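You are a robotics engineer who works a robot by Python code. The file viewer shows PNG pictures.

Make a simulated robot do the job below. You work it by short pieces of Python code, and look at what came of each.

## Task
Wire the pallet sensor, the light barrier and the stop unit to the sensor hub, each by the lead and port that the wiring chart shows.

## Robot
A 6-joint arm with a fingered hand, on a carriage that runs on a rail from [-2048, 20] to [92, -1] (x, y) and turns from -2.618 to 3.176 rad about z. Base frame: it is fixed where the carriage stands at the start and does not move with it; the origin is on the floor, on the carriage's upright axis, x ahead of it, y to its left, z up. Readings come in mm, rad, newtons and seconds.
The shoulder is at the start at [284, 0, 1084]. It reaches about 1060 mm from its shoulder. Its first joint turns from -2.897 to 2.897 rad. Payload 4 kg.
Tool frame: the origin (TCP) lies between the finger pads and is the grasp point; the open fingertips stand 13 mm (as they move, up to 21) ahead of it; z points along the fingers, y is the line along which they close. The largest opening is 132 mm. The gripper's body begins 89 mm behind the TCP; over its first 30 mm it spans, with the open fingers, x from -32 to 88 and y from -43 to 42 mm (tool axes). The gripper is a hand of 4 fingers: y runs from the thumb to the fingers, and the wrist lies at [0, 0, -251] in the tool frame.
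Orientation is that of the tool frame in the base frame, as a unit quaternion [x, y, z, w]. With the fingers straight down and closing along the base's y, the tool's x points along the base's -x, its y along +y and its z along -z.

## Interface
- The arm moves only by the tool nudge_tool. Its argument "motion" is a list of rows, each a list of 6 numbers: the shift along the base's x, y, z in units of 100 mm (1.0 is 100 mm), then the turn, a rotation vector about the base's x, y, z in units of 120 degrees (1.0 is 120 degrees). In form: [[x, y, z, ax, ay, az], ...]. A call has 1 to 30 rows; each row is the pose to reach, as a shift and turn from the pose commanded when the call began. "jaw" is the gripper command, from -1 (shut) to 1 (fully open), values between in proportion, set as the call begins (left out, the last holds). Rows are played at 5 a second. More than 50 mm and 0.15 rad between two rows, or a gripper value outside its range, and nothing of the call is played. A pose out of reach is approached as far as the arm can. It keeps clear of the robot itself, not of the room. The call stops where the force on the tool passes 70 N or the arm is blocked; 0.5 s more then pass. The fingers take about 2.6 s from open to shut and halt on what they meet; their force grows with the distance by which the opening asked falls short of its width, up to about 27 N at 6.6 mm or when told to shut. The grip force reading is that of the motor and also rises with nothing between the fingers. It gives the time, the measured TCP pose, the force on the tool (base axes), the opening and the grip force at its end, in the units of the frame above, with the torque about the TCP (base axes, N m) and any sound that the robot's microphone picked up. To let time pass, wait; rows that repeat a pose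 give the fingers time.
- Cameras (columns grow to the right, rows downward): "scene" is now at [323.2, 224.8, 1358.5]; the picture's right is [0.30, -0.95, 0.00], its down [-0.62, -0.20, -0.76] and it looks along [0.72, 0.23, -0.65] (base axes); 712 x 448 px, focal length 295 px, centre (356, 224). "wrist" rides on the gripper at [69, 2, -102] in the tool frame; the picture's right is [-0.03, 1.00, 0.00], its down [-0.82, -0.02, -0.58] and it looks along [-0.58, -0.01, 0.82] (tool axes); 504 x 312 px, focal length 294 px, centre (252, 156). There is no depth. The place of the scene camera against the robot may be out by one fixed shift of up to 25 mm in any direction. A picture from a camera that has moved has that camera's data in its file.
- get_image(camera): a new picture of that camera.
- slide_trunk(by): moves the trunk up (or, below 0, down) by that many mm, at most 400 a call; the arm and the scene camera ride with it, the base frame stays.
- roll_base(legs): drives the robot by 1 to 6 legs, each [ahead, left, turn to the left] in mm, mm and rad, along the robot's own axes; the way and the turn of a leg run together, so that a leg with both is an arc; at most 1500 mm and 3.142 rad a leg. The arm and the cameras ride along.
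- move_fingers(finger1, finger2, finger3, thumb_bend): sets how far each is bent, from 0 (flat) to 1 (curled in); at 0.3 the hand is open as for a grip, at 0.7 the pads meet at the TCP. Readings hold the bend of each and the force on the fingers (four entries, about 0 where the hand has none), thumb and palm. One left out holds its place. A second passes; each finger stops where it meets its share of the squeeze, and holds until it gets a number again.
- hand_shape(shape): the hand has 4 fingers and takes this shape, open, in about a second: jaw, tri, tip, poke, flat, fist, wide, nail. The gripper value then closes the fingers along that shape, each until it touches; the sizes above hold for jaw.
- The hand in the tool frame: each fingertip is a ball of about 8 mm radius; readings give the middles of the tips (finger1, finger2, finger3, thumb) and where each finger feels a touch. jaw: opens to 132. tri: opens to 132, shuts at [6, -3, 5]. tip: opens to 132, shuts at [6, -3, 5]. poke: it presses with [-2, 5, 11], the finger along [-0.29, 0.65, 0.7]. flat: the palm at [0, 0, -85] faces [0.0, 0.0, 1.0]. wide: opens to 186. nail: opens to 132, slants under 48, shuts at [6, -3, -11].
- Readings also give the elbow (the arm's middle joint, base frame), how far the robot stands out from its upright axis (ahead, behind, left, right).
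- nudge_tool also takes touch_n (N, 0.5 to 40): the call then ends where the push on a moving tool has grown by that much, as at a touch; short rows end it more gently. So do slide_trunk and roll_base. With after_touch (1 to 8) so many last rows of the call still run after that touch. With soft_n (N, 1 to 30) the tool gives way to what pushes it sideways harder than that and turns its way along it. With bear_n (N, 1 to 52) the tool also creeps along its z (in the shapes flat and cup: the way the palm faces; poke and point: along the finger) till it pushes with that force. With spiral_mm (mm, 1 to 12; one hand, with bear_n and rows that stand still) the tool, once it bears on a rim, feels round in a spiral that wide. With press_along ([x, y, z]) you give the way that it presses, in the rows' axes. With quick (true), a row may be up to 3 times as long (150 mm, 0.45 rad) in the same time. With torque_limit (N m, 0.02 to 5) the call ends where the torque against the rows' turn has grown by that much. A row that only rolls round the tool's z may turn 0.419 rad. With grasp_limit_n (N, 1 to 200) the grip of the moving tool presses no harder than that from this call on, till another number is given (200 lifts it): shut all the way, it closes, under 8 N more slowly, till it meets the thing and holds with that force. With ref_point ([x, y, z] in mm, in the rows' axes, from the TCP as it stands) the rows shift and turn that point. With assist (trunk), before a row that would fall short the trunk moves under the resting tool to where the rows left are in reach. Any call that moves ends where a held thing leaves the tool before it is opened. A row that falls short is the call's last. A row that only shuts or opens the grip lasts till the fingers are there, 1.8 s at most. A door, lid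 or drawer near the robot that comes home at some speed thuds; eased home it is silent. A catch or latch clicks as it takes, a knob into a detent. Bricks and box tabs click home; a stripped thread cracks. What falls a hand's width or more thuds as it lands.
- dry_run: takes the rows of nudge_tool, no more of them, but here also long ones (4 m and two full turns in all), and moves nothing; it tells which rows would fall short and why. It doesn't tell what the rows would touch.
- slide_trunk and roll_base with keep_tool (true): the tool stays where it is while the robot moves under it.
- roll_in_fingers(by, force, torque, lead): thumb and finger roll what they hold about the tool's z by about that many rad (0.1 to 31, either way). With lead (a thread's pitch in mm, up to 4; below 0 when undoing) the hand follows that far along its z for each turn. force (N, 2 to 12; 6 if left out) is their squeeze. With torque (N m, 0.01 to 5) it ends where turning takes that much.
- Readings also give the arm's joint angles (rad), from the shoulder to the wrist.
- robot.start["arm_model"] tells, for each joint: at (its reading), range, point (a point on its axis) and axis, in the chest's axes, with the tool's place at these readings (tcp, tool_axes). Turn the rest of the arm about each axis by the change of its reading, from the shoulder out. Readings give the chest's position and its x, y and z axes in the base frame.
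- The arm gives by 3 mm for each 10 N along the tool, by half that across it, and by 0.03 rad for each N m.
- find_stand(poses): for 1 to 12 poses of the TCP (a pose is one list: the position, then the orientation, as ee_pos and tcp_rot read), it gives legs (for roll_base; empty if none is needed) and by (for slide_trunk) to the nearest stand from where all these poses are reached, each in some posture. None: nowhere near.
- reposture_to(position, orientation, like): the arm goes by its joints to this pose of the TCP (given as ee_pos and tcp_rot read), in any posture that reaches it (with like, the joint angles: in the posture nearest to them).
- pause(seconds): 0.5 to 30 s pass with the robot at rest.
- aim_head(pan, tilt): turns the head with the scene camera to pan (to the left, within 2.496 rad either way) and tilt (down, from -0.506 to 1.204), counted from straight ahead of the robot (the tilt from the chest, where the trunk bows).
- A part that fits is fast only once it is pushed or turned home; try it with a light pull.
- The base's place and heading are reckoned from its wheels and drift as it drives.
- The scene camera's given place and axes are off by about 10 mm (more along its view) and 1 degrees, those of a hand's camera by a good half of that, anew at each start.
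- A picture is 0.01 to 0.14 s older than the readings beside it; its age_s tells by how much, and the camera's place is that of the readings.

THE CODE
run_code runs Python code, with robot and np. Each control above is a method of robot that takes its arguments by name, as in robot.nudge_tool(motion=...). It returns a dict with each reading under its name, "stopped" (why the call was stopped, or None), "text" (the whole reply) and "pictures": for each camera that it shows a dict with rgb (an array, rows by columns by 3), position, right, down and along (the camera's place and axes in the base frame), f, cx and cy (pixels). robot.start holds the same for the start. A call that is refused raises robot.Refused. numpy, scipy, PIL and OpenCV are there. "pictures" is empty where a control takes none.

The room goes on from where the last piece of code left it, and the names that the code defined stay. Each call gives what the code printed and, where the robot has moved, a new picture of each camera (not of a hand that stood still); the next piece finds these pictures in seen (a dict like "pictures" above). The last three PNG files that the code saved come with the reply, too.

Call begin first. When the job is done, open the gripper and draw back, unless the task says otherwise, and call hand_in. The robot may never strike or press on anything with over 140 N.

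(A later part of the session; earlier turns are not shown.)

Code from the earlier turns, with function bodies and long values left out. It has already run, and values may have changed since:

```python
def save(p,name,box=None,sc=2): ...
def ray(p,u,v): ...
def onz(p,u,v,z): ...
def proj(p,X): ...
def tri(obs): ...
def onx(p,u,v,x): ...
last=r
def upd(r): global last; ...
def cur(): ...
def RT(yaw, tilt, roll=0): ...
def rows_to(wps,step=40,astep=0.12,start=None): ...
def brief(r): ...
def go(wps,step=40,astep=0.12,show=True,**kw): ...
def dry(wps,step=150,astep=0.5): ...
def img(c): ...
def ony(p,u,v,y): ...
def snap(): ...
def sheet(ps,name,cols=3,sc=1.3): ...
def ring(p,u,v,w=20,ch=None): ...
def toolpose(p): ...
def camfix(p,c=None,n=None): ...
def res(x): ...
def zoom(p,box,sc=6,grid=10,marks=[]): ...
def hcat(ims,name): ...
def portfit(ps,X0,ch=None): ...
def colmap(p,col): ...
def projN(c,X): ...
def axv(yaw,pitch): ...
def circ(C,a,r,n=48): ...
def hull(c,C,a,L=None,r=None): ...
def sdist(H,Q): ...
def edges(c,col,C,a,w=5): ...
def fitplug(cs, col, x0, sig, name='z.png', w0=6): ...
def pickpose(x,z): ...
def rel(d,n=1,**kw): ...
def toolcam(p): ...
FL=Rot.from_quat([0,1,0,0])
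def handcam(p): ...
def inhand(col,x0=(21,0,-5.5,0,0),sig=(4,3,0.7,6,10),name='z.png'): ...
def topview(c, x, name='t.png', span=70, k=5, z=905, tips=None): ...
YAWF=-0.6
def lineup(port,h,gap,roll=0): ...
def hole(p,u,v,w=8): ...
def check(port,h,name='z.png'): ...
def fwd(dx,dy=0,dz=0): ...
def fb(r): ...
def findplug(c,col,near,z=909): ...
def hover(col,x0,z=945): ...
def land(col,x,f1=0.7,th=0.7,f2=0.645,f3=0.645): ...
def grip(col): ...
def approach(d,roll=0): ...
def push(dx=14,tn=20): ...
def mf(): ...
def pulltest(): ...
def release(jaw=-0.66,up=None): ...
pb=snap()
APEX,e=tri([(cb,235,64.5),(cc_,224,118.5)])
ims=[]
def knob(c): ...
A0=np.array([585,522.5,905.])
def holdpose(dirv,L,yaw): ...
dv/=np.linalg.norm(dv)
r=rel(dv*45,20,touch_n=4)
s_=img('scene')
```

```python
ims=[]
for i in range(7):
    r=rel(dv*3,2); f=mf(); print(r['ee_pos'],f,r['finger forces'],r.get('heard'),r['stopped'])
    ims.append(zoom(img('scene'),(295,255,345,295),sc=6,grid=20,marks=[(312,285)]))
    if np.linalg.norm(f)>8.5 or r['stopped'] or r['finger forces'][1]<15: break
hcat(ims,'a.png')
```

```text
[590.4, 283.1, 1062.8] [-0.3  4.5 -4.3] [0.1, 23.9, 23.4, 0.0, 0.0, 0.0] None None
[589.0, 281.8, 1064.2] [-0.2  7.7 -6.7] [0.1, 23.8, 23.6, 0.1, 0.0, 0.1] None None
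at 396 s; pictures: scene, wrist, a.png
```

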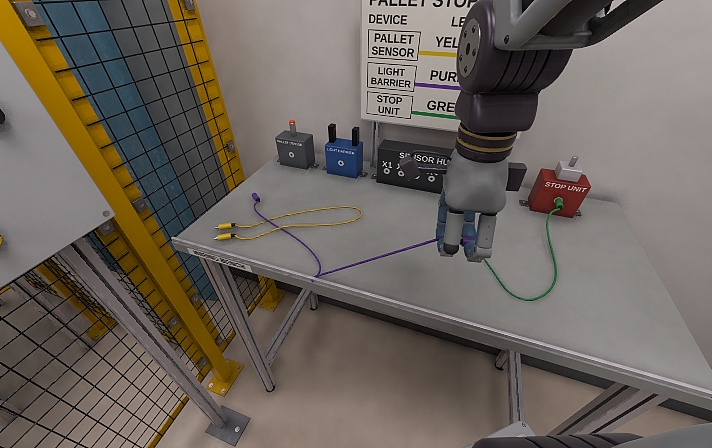

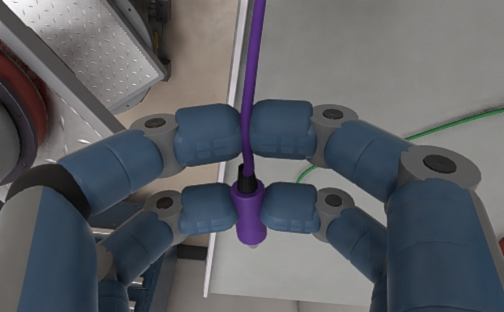

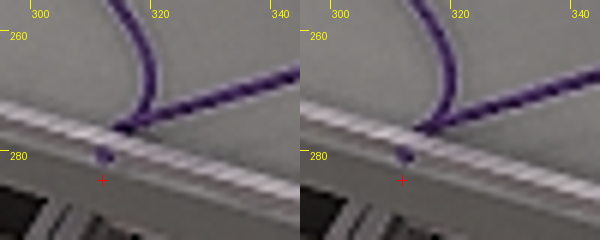

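```python
for i in range(2):
    r=upd(robot.pause(seconds=2)); print(r['mean force'])
r=rel(-dv*25,4); fb(r)
r=go([((630,400,1030),RT(-80,0)),((625,470,960),RT(-80,-20))],step=14,astep=0.07,show=False); fb(r)
pa=snap(); save(pa,'a.png',sc=3)
```

```text
[-0.1, 7.79, -6.73]
[-0.18, 7.8, -6.71]
{'stopped': None, 'ee_pos': [590.1, 298.5, 1049.5], 'ft_force': [-0.3, -0.4, -0.2], 'grasp_force': 27.1, 'finger forces': [0.0, 23.8, 23.5, 0.0, 0.0, 0.0]}
{'stopped': None, 'ee_pos': [624.2, 470.0, 961.5], 'ft_force': [0.0, 0.9, -1.0], 'grasp_force': 27.4, 'finger forces': [0.0, 23.7, 23.6, 0.0, 0.1, 0.1]}
at 405 s; pictures: scene, wrist, a.png
```

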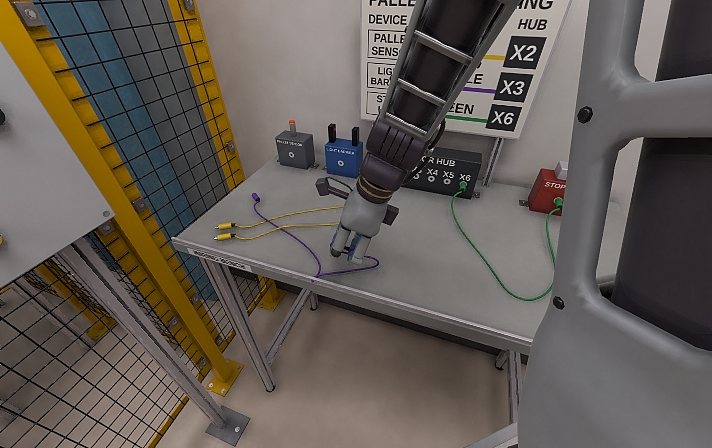

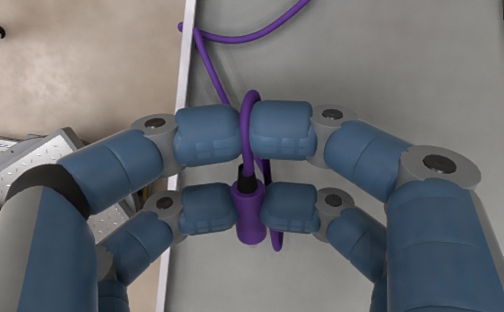

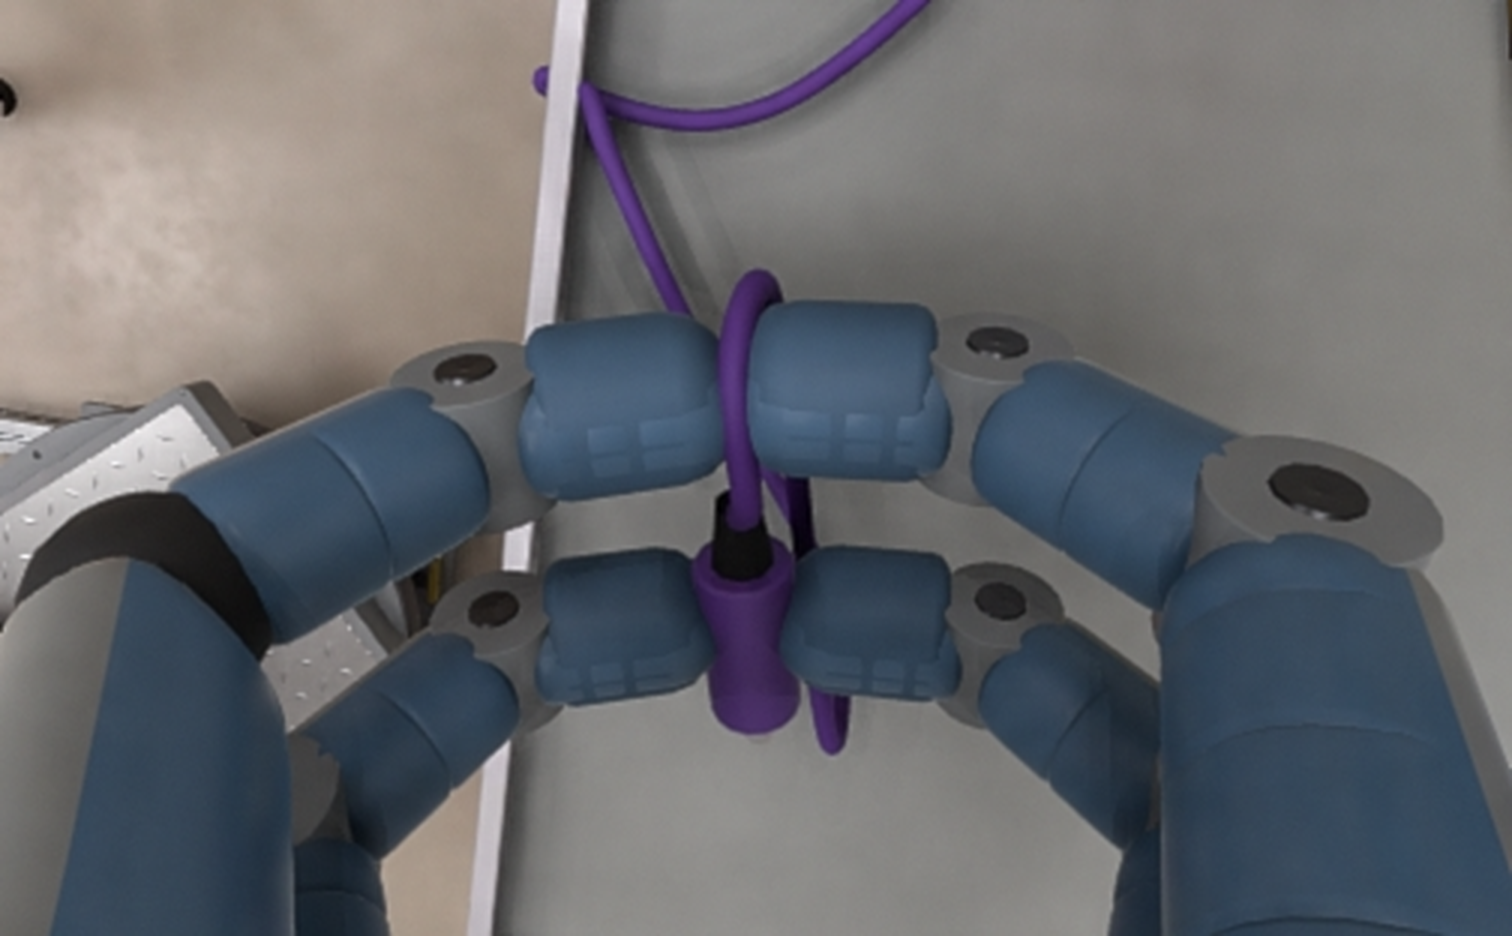

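```python
wp=[((630,480,990),RT(-120,0)),((590,510,965),RT(-160,35))]
dry(wp)
r=go(wp,step=14,astep=0.08,show=False); fb(r); print(r['joint angles'])
pb2=snap(); c=camfix(pb2); u,v=proj(c,[587,522,906]); print(u,v)
hcat([zoom(pb2,(int(u)-45,max(0,int(v)-35),int(u)+45,max(0,int(v)-35)+70),sc=10),zoom(pa,(160,0,230,70),sc=10)],'a.png')
```

```text
every row is in reach
fingertips at the last pose, as now bent (base frame): [[613.0, 513.0, 964.0], [587.0, 498.0, 985.0], [579.0, 519.0, 985.0], [608.0, 526.0, 964.0]]
{'stopped': None, 'ee_pos': [591.0, 511.1, 965.7], 'ft_force': [-0.2, 0.3, -0.5], 'grasp_force': 27.7, 'finger forces': [0.0, 23.9, 23.7, 0.1, 0.0, 0.0]}
[-0.066, 0.609, 0.0, 1.752, 0.227, 1.363, 1.847]
223.45715010797394 37.96134127145079
at 411 s; pictures: scene, wrist, a.png
```

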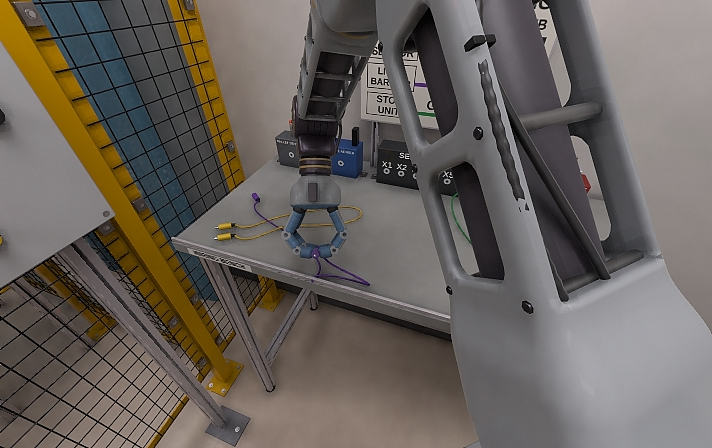

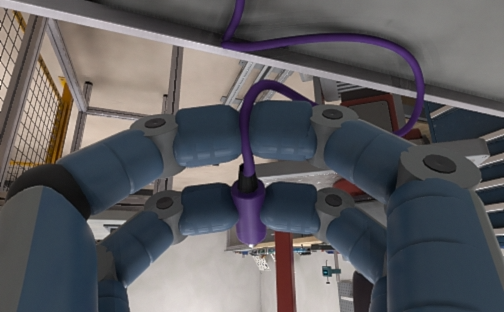

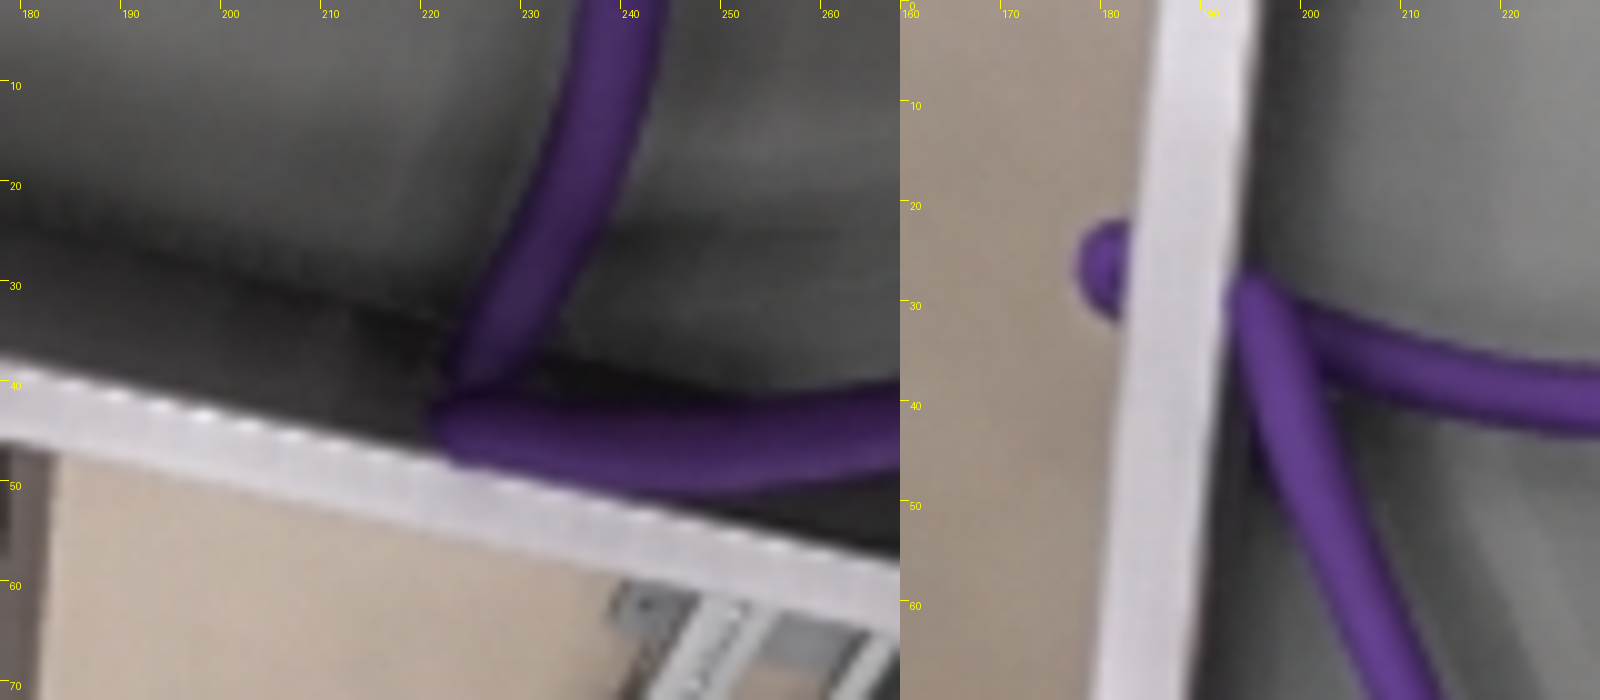

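```python
r=go([((640,480,1060),RT(-90,0)),((640,490,1060),RT(-20,0))],step=20,astep=0.11,show=False); fb(r)
r=go([((585,530,960),RT(0,15))],step=14,astep=0.08,show=False); fb(r)
pb3=snap()
hcat([zoom(pb,(210,40,270,100),sc=12),zoom(pb3,(210,40,270,100),sc=12)],'a.png')
```

```text
{'stopped': None, 'ee_pos': [639.5, 490.4, 1058.9], 'ft_force': [0.6, -0.7, -0.8], 'grasp_force': 26.7, 'finger forces': [0.1, 24.4, 24.3, 0.0, 0.0, 0.1]}
{'stopped': None, 'ee_pos': [585.2, 529.4, 960.6], 'ft_force': [-0.7, -0.2, 0.0], 'grasp_force': 27.0, 'finger forces': [0.0, 24.2, 24.3, 0.0, 0.0, 0.1]}
at 421 s; pictures: scene, wrist, a.png
```

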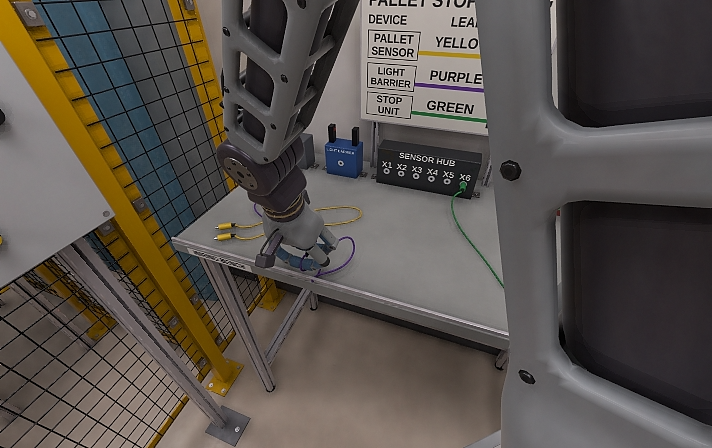

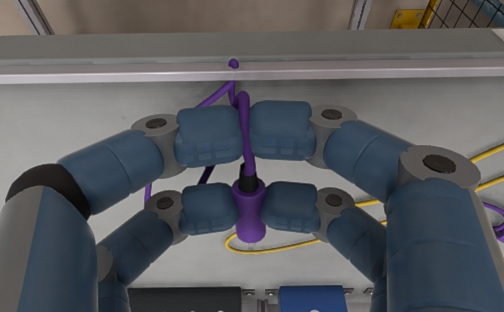

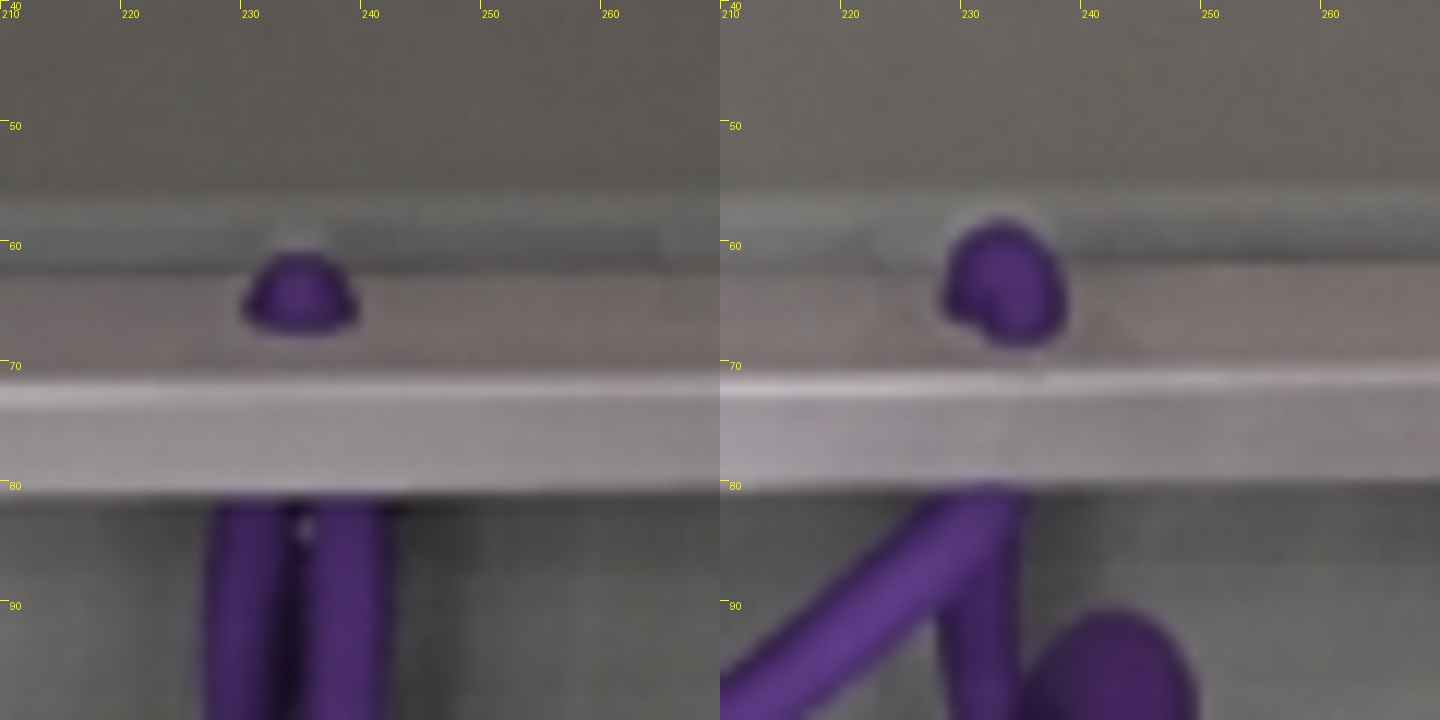

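```python
dv=np.array([-0.6,0,1.0]); dv/=np.linalg.norm(dv)
wp=[holdpose([0,0,1],220,0),holdpose(dv,245,0)]
dry(wp)
r=go(wp,step=14,astep=0.07,show=False); fb(r)
r=rel(dv*40,20,touch_n=4); fb(r); print(mf())
ims=[]
for i in range(9):
    r=rel(dv*2.5,2); f=mf(); print(r['ee_pos'],f,r['finger forces'],r.get('heard'),r['stopped'])
    ims.append(zoom(img('scene'),(295,255,335,295),sc=6,grid=20,marks=[(312,287)]))
    if np.linalg.norm(f)>11 or r['stopped'] or r['finger forces'][1]<15: break
hcat(ims,'a.png')
```

```text
every row is in reach
fingertips at the last pose, as now bent (base frame): [[467.0, 528.0, 1114.0], [503.0, 534.0, 1114.0], [503.0, 511.0, 1115.0], [467.0, 516.0, 1115.0]]
{'stopped': None, 'ee_pos': [485.8, 523.3, 1102.4], 'ft_force': [0.1, -1.0, -1.0], 'grasp_force': 27.4, 'finger forces': [0.0, 24.4, 24.6, 0.0, 0.1, 0.0]}
{'stopped': "stopped in row 18: the force on the tool changed by as much as was asked; the commanded pose now lies on the row's line, as far along as the tool got", 'ee_pos': [470.8, 522.8, 1127.3], 'ft_force': [0.5, 0.1, -1.7], 'grasp_force': 27.6, 'finger forces': [0.0, 24.3, 24.6, 0.0, 0.0, 0.0]}
   > stopped in row 18 the force on the tool changed by as much as was asked; the commanded pose now lies on the row's line, as far along as the tool got
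[ 0.9  0.  -1.8]
[469.7, 522.6, 1128.0] [ 2.5  0.1 -4.1] [0.0, 24.3, 24.9, 0.0, 0.1, 0.1] None None
[468.4, 522.6, 1128.2] [ 4.7 -0.  -8.2] [0.0, 24.3, 24.8, 0.1, 0.1, 0.0] None None
[468.4, 522.9, 1129.8] [ 5.9 -0.1 -9.6] [0.0, 24.2, 24.7, 0.1, 0.1, 0.1] None None
at 438 s; pictures: scene, wrist, a.png
```

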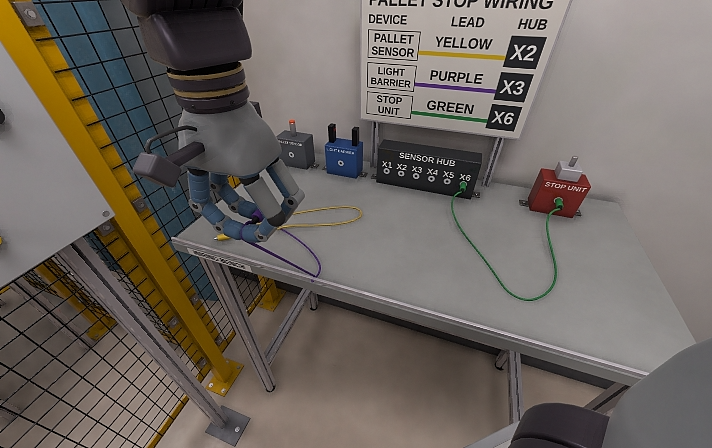

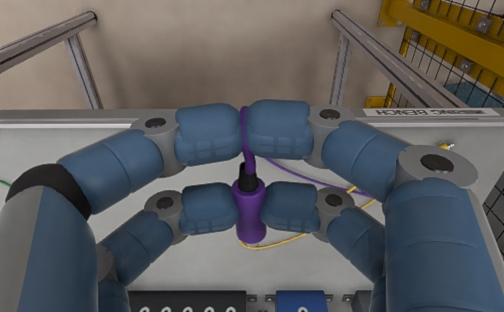

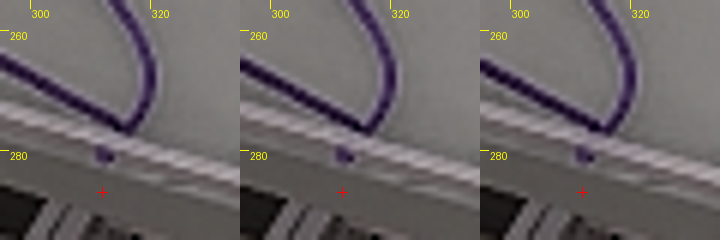

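```python
r=rel(-dv*25,4); fb(r)
dv=np.array([0.4,0,1.0]); dv/=np.linalg.norm(dv)
r=go([holdpose([0,0,1],245,0),holdpose(dv,250,0)],step=14,astep=0.07,show=False); fb(r)
r=rel(dv*40,20,touch_n=4); fb(r); print(mf())
ims=[]
for i in range(12):
    r=rel(dv*2.5,2); f=mf(); print(r['ee_pos'],f,r['finger forces'],r.get('heard'),r['stopped'])
    if np.linalg.norm(f)>15 or r['stopped'] or r['finger forces'][1]<15: break
zoom(img('scene'),(285,245,345,295),sc=12,grid=20).save('a.png')
```

```text
{'stopped': None, 'ee_pos': [478.2, 522.4, 1111.7], 'ft_force': [-0.9, 0.2, -0.3], 'grasp_force': 27.0, 'finger forces': [0.0, 25.3, 25.6, 0.0, 0.1, 0.0]}
{'stopped': None, 'ee_pos': [706.5, 523.4, 1126.2], 'ft_force': [-0.1, 0.5, -0.6], 'grasp_force': 27.1, 'finger forces': [0.0, 25.0, 25.3, 0.1, 0.1, 0.0]}
{'stopped': "stopped in row 15: the force on the tool changed by as much as was asked; the commanded pose now lies on the row's line, as far along as the tool got", 'ee_pos': [715.9, 523.4, 1149.6], 'ft_force': [-1.2, -0.5, -1.7], 'grasp_force': 26.7, 'finger forces': [0.1, 25.2, 25.9, 0.0, 0.0, 0.0]}
   > stopped in row 15 the force on the tool changed by as much as was asked; the commanded pose now lies on the row's line, as far along as the tool got
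[-0.5 -0.1 -1.6]
[717.8, 523.0, 1150.3] [-1.9 -0.2 -5.7] [0.0, 25.1, 25.9, 0.0, 0.1, 0.1] None None
[716.2, 522.9, 1151.4] [-3.2  0.5 -8.1] [0.0, 25.2, 25.8, 0.1, 0.1, 0.1] None None
[716.0, 522.7, 1152.5] [ -4.3   0.2 -10.4] [0.0, 26.2, 26.6, 0.0, 0.0, 0.0] None None
[717.0, 523.5, 1153.7] [ -5.4   0.2 -13. ] [0.0, 25.5, 26.6, 0.1, 0.0, 0.0] None None
[718.6, 521.9, 1155.4] [ -6.3  -0.1 -14.9] [0.1, 26.3, 27.1, 0.0, 0.1, 0.1] None None
at 456 s; pictures: scene, wrist, a.png
```

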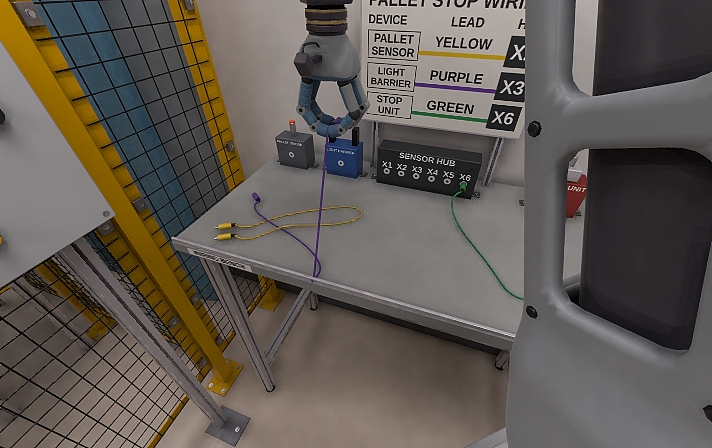

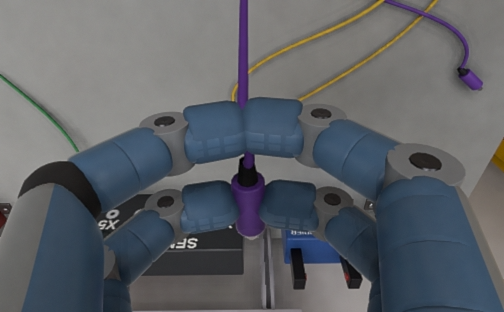

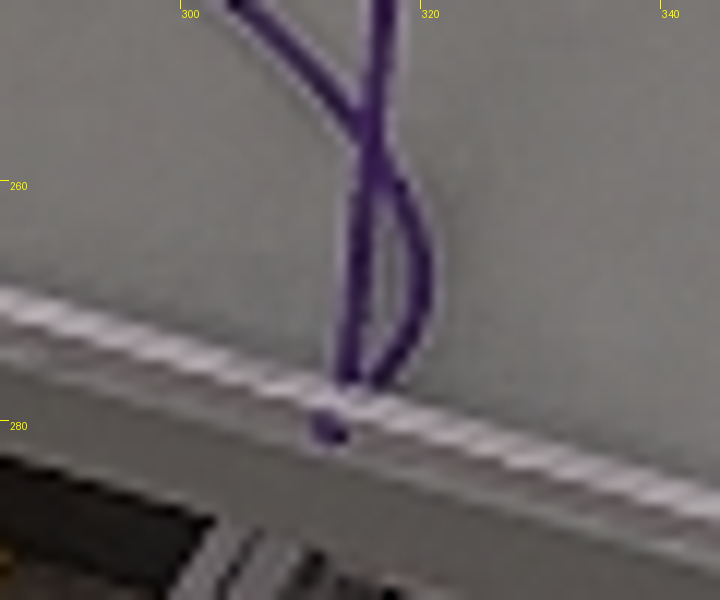

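```python
print(mf())
r=rel(-dv*30,5); fb(r); print(r['fingertips'],r.get('touch'))
p=snap(); hcat([zoom(p,(190,90,320,260),sc=5),zoom(img('scene'),(270,80,380,190),sc=8)],'z.png')
```

```text
[ -6.2   0.2 -15. ]
{'stopped': None, 'ee_pos': [707.6, 522.7, 1133.6], 'ft_force': [0.5, -1.6, -0.2], 'grasp_force': 27.4, 'finger forces': [0.0, 26.4, 27.0, 0.1, 0.0, 0.0]}
[[18.1, 1.7, -9.7], [-17.6, 10.4, -10.7], [-17.8, -13.0, -11.5], [19.2, -4.5, -10.4]] [None, [-18.9, 6.0, -8.3], [-17.1, -6.3, -7.8], None]
at 459 s; pictures: scene, wrist, z.png
```

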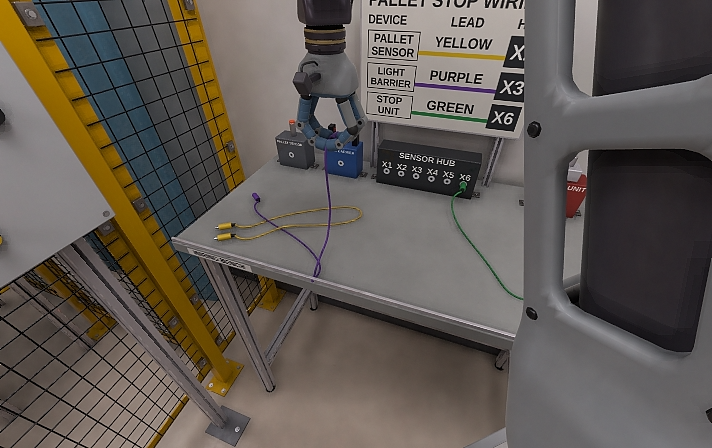

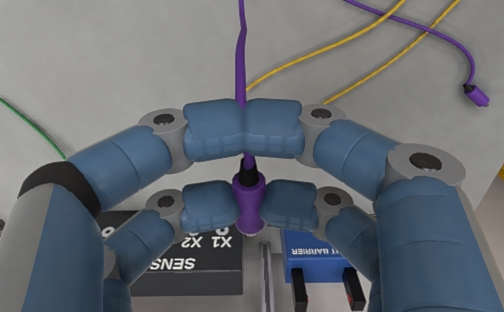

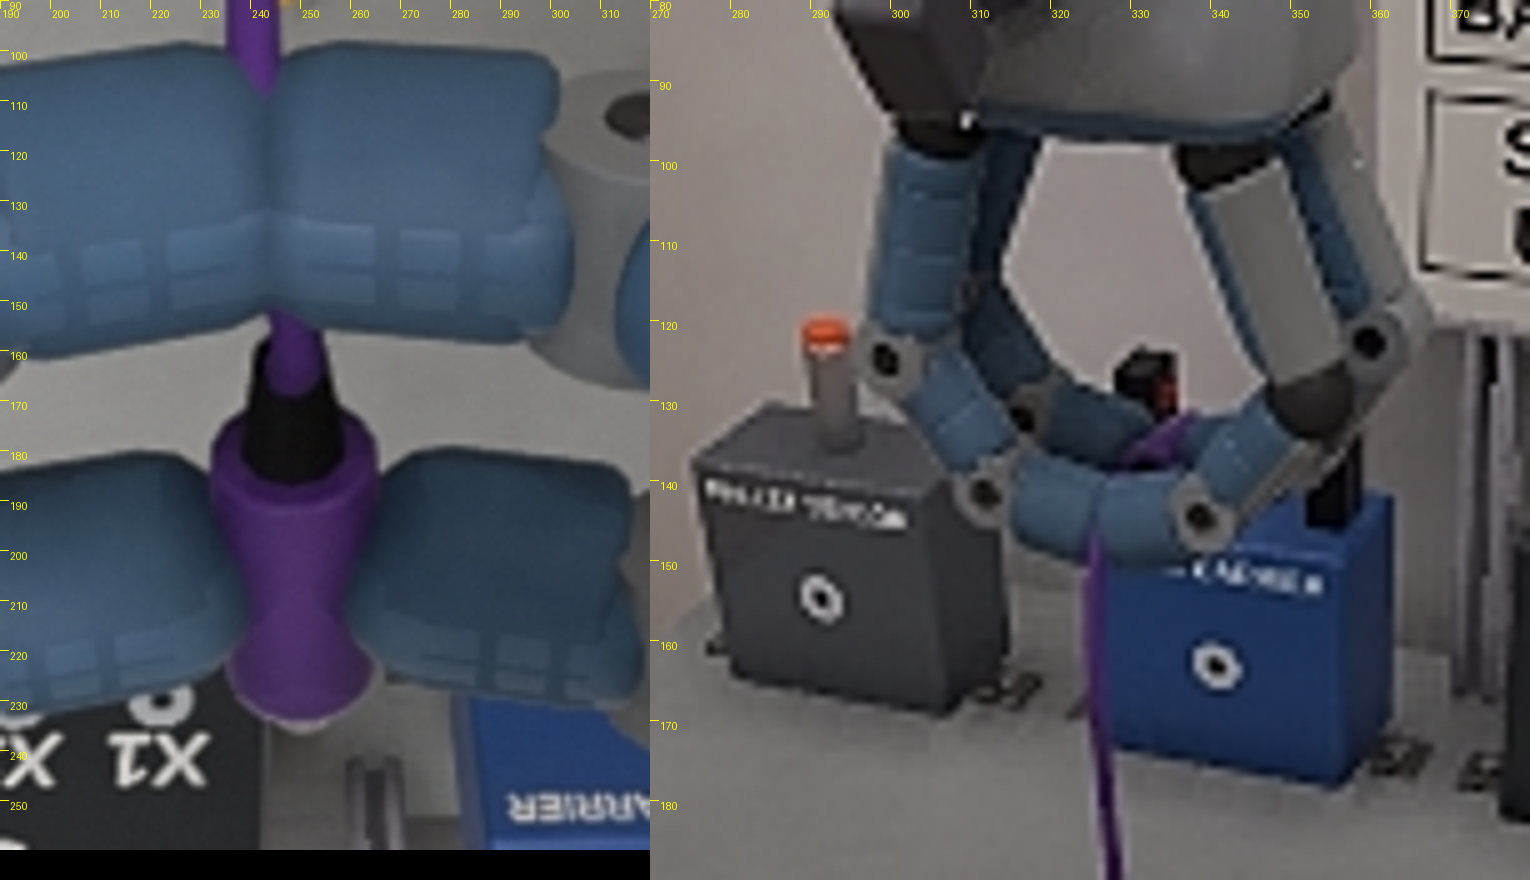

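```python
r=go([((740,480,1030),RT(-10,0)),((775,440,920),RT(-20,0))],step=14,astep=0.08,show=False); fb(r)
r=rel([0,0,-26],16,touch_n=2); fb(r)
r=rel([0,0,0],5,jaw=-0.55); fb(r)
r=rel([0,0,50],4); fb(r)
upd(robot.hand_shape(shape='jaw'))
r=go([((700,480,1010),RT(-10,0)),((585,530,960),RT(0,15))],step=25,astep=0.08,show=False); fb(r)
pb4=snap()
hcat([zoom(q,(210,40,270,100),sc=10) for q in (pb,pb3,pb4)],'a.png')
```

```text
{'stopped': None, 'ee_pos': [776.4, 440.1, 920.3], 'ft_force': [-0.8, 0.4, 0.8], 'grasp_force': 26.4, 'finger forces': [0.1, 26.7, 27.3, 0.0, 0.0, 0.0]}
{'stopped': "stopped in row 14: the force on the tool changed by as much as was asked; the commanded pose now lies on the row's line, as far along as the tool got", 'ee_pos': [776.8, 441.3, 900.6], 'ft_force': [0.6, 0.9, 0.9], 'grasp_force': 27.1, 'finger forces': [0.0, 27.0, 27.9, 0.0, 0.1, 0.0]}
   > stopped in row 14 the force on the tool changed by as much as was asked; the commanded pose now lies on the row's line, as far along as the tool got
{'stopped': None, 'ee_pos': [775.1, 440.2, 901.0], 'ft_force': [0.4, -0.1, 0.0], 'mean force': [-0.09, -0.01, 0.26], 'grasp_force': 0.1, 'finger forces': [0.0, 0.1, 0.1, 0.0, 0.0, 0.0]}
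{'stopped': None, 'ee_pos': [776.8, 439.3, 950.0], 'ft_force': [-0.8, -0.7, -0.4], 'grasp_force': 0.1, 'finger forces': [0.1, 0.0, 0.0, 0.0, 0.1, 0.0]}
{'stopped': None, 'ee_pos': [583.8, 530.6, 960.8], 'ft_force': [0.4, 0.3, -1.0], 'grasp_force': 0.1, 'finger forces': [0.0, 0.1, 0.0, 0.1, 0.0, 0.0]}
at 476 s; pictures: scene, wrist, a.png
```

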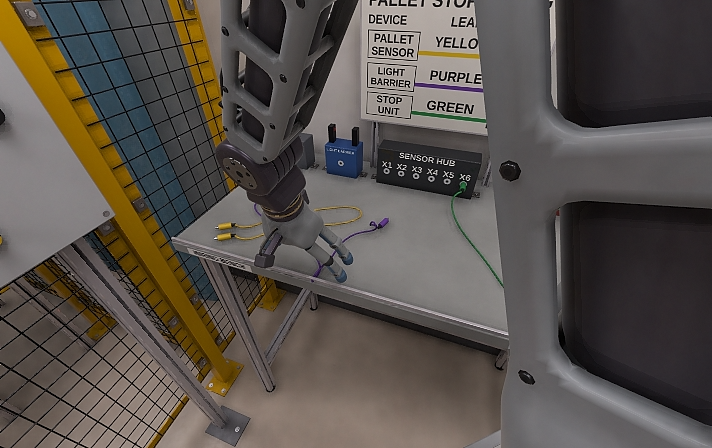

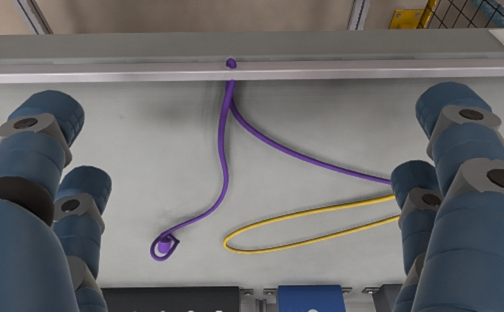

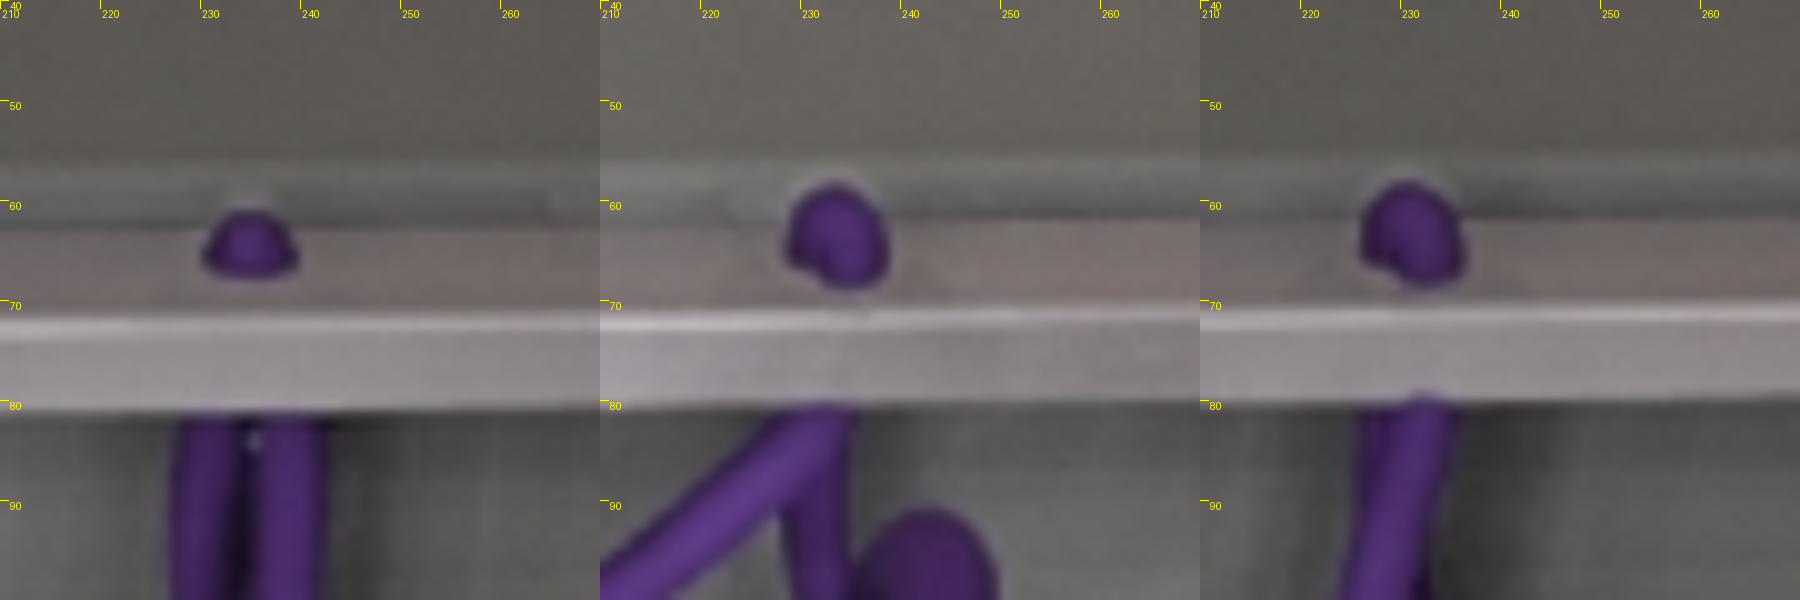

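```python
upd(robot.hand_shape(shape='nail'))
r=rel([0,0,0],12,jaw=-0.85); print(r['fingertips'])
def fingerpose(F,R,loc=(18,18,11)):
    return np.array(F,float)-(R*FL.inv()).apply(loc),R
Rf=RT(YAWF,10)
wp=[fingerpose((550,522.5,950),Rf),fingerpose((555,522.5,890),Rf)]
dry(wp)
r=go(wp,step=15,astep=0.08,show=False); fb(r)
r=rel([20,0,0],16,touch_n=2.5); fb(r); print(r.get('touch'),r['fingertips'])
p=snap(); c=camfix(p); print(c['P']+(c['Rt']*FL.inv()).apply((18,18,11)))
zoom(p,(200,160,360,280),sc=7,marks=[proj(c,APEX)]).save('a.png')
```

```text
[[17.5, 12.0, -11.0], [-18.1, 13.0, -11.0], [-17.5, -13.6, -11.1], [17.6, -13.0, -9.5]]
every row is in reach
fingertips at the last pose, as now bent (base frame): [[520.0, 517.0, 883.0], [555.0, 518.0, 889.0], [555.0, 492.0, 889.0], [520.0, 492.0, 882.0]]
{'stopped': None, 'ee_pos': [539.0, 505.6, 875.4], 'ft_force': [-0.1, 0.1, 0.4], 'grasp_force': 0.0, 'finger forces': [0.1, 0.0, 0.0, 0.1, 0.1, 0.0]}
{'stopped': "stopped in row 13: the force on the tool changed by as much as was asked; the commanded pose now lies on the row's line, as far along as the tool got", 'ee_pos': [552.9, 505.6, 876.5], 'ft_force': [-3.5, 0.2, 0.4], 'grasp_force': 0.1, 'finger forces': [0.0, 1.4, 1.5, 0.0, 0.0, 0.0]}
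   > stopped in row 13 the force on the tool changed by as much as was asked; the commanded pose now lies on the row's line, as far along as the tool got
[None, [-25.6, 12.7, -9.6], [-25.3, -34.0, -14.1], None] [[17.5, 12.0, -11.0], [-18.1, 13.0, -10.5], [-17.5, -13.6, -11.1], [18.1, -12.5, -10.9]]
[569.2 523.  890.5]
at 488 s; pictures: scene, wrist, a.png
```

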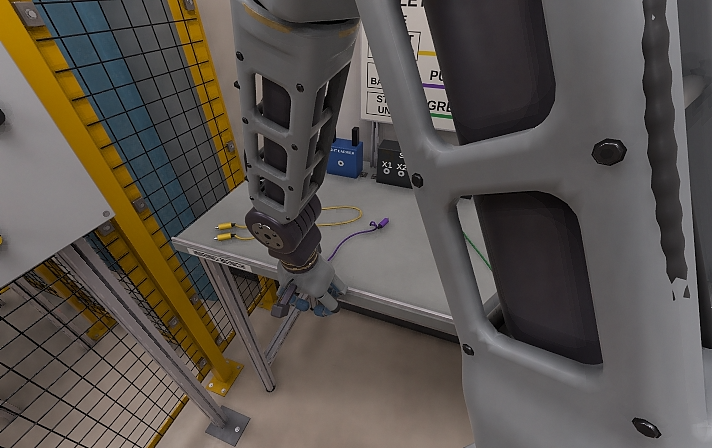

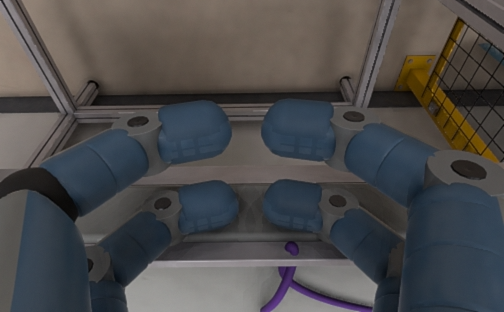

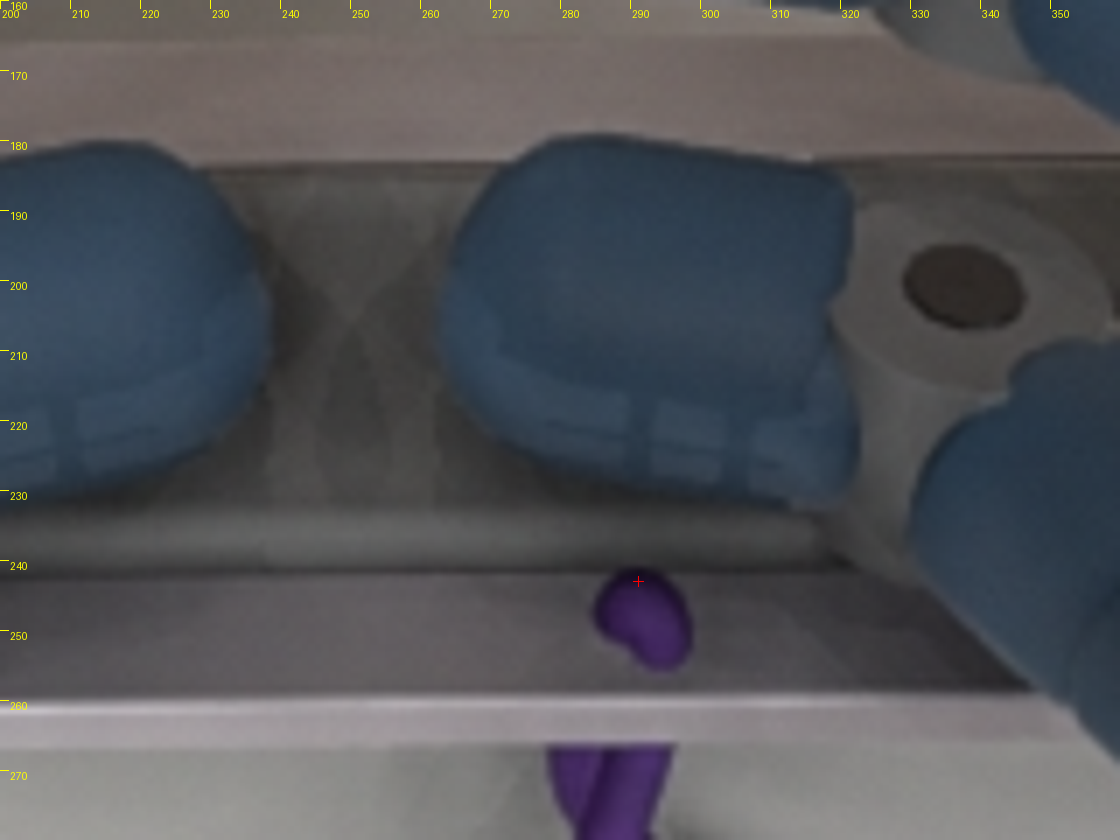

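```python
def fpos(p,loc=(18,18,11)):
    c=camfix(p); return c['P']+(c['Rt']*FL.inv()).apply(loc)
ims=[]
r=rel([-0.7,0,8],4); fb(r)
for i in range(4):
    r=rel([0,0,2.5],5,bear_n=4,press_along=[1,0,0]); p=snap(); print(fpos(p),last['mean force'],r['finger forces'],r.get('touch'),r['stopped'])
    ims.append(zoom(p,(250,190,330,280),sc=6))
hcat(ims,'a.png')
```

```text
{'stopped': None, 'ee_pos': [552.1, 504.4, 884.4], 'ft_force': [-0.5, 0.1, -1.5], 'grasp_force': 0.0, 'finger forces': [0.0, 0.2, 0.3, 0.0, 0.0, 0.0]}
[569.4 523.7 899.5] [-2.46, 0.0, -3.34] [0.1, 1.1, 0.8, 0.1, 0.0, 0.0] [None, [-25.1, 14.9, -9.0], [-24.9, -13.7, -9.6], None] None
[568.9 523.  900.5] [-3.93, -0.23, -5.54] [0.1, 1.2, 1.4, 0.0, 0.0, 0.0] [None, [-25.2, 13.1, -10.0], [-25.2, -13.7, -8.4], None] None
[569.6 522.7 903. ] [-5.32, 0.45, -4.94] [0.0, 1.1, 0.6, 0.0, 0.0, 0.0] [None, [-24.5, 13.4, -6.7], [-25.3, -12.9, -6.8], None] None
[569.5 522.4 908.3] [-0.34, -0.35, 0.81] [0.0, 0.1, 0.0, 0.1, 0.0, 0.0] None None
at 497 s; pictures: scene, wrist, a.png
```

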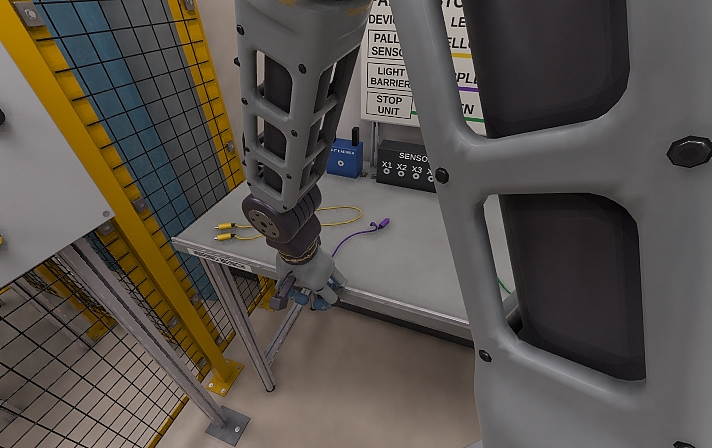

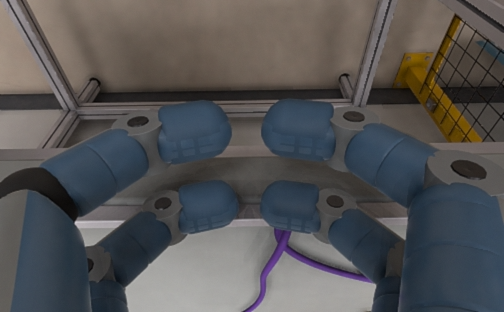

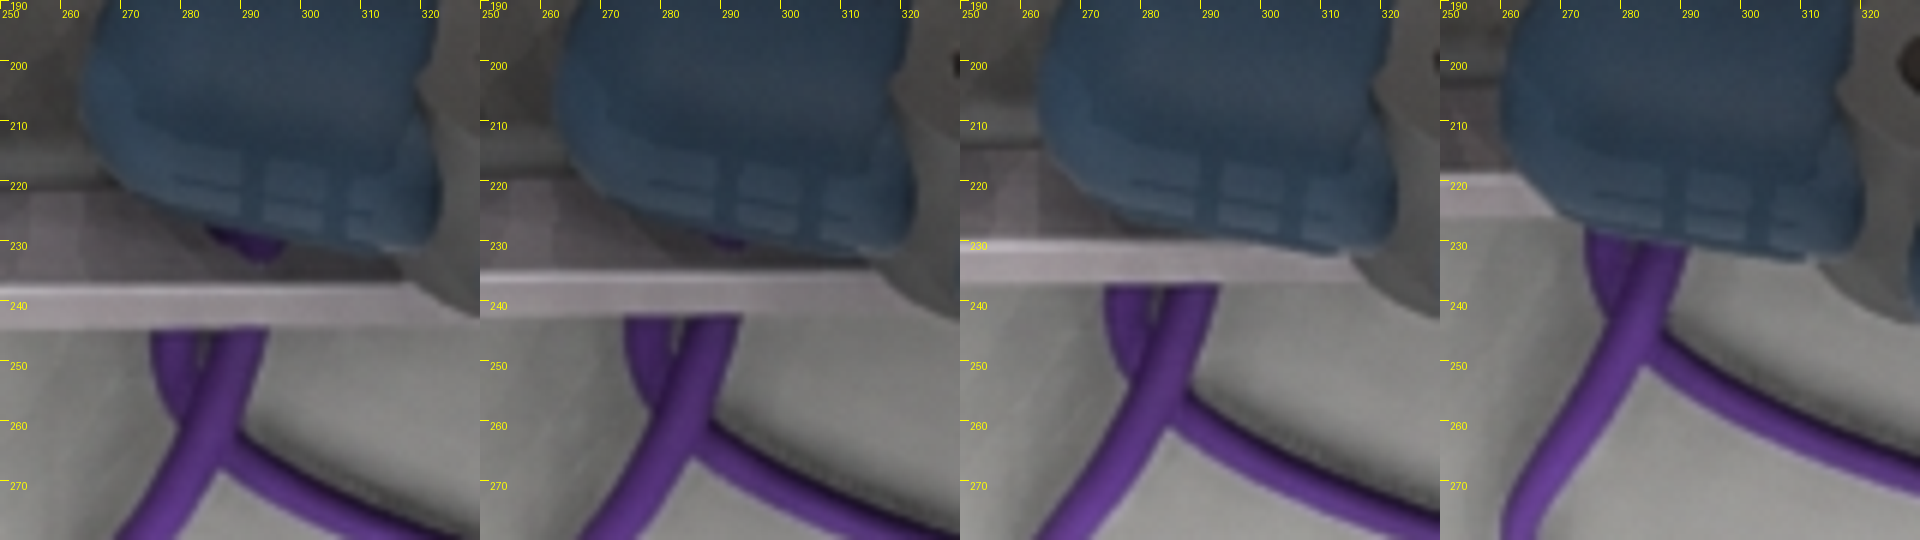

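```python
r=rel([-8,0,0],2)
r=go([fingerpose((562,522.5,890),Rf)],step=10,show=False)
k2=snap()
c=camfix(k2); u,v=proj(c,APEX); u,v=int(u),int(v)
zoom(k2,(u-40,v-30,u+40,v+55),sc=10).save('a.png')
```

```text
at 500 s; pictures: scene, wrist, a.png
```

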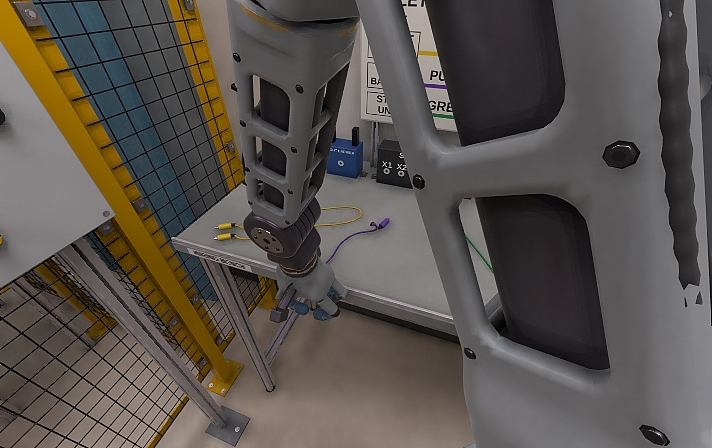

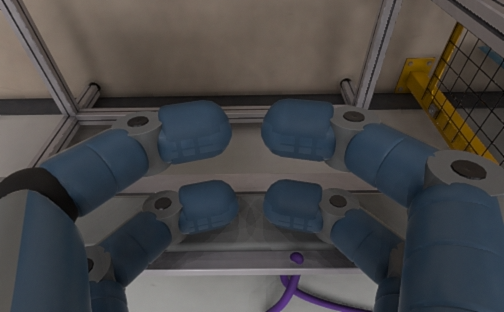

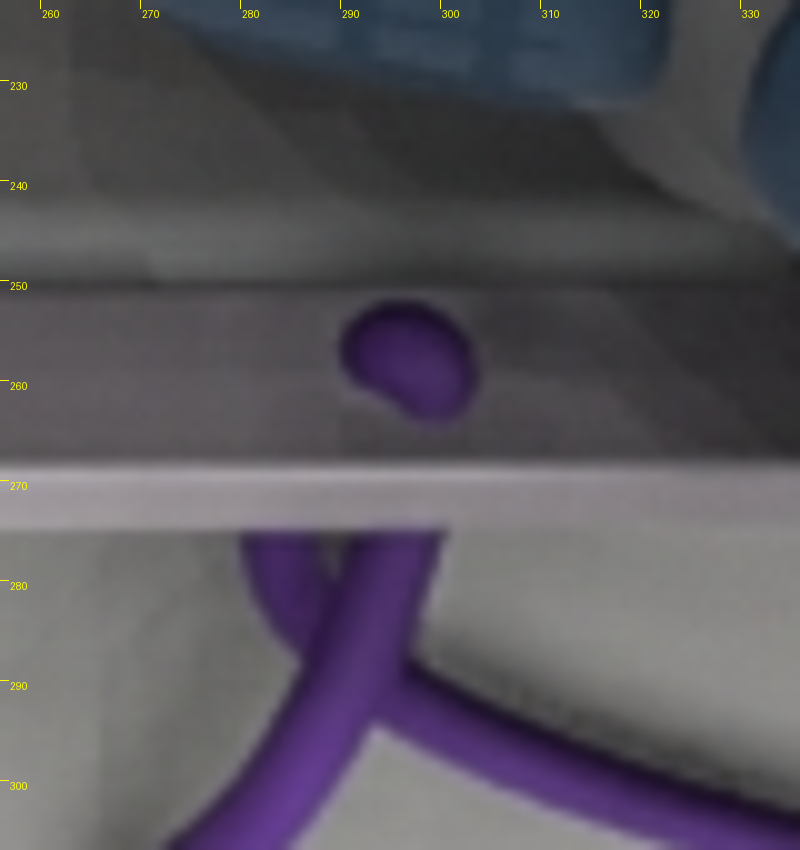

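```python
r=go([((530,505,960),None),((600,600,1010),RT(40,0)),((640,740,1000),RT(122,0))],step=25,astep=0.1,show=False); fb(r); print(r['joint angles'])
upd(robot.hand_shape(shape='jaw'))
upd(robot.move_fingers(finger1=0.3,thumb_bend=0.3,finger2=0.55,finger3=0.55))
p=snap(); c=camfix(p)
x=fitplug([c],'y',[625.5,770,909,122,0],[5,5,0.3,10,0.1],name=None)
x=hover('y',x)
```

```text
{'stopped': None, 'ee_pos': [640.7, 741.5, 998.9], 'ft_force': [0.5, 1.0, -0.2], 'grasp_force': 0.0, 'finger forces': [0.0, 0.0, 0.0, 0.1, 0.0, 0.0]}
[-0.361, 0.7, 0.0, 1.335, 0.005, 1.114, -2.66]
plug [626.87, 768.72, 909.0, 124.96, 0.0] sd [0.14, 0.2, 0.29, 0.47, 0.1] n [62] rms px 0.16
plug [626.65, 769.21, 909.3, 125.12, 0.01] sd [0.29, 0.44, 0.64, 0.34, 0.1] n [77] rms px 0.28
[-0.374, 0.764, 0.0, 1.367, -0.005, 1.009, -2.697]
at 510 s; pictures: scene, wrist, z.png, t.png
```

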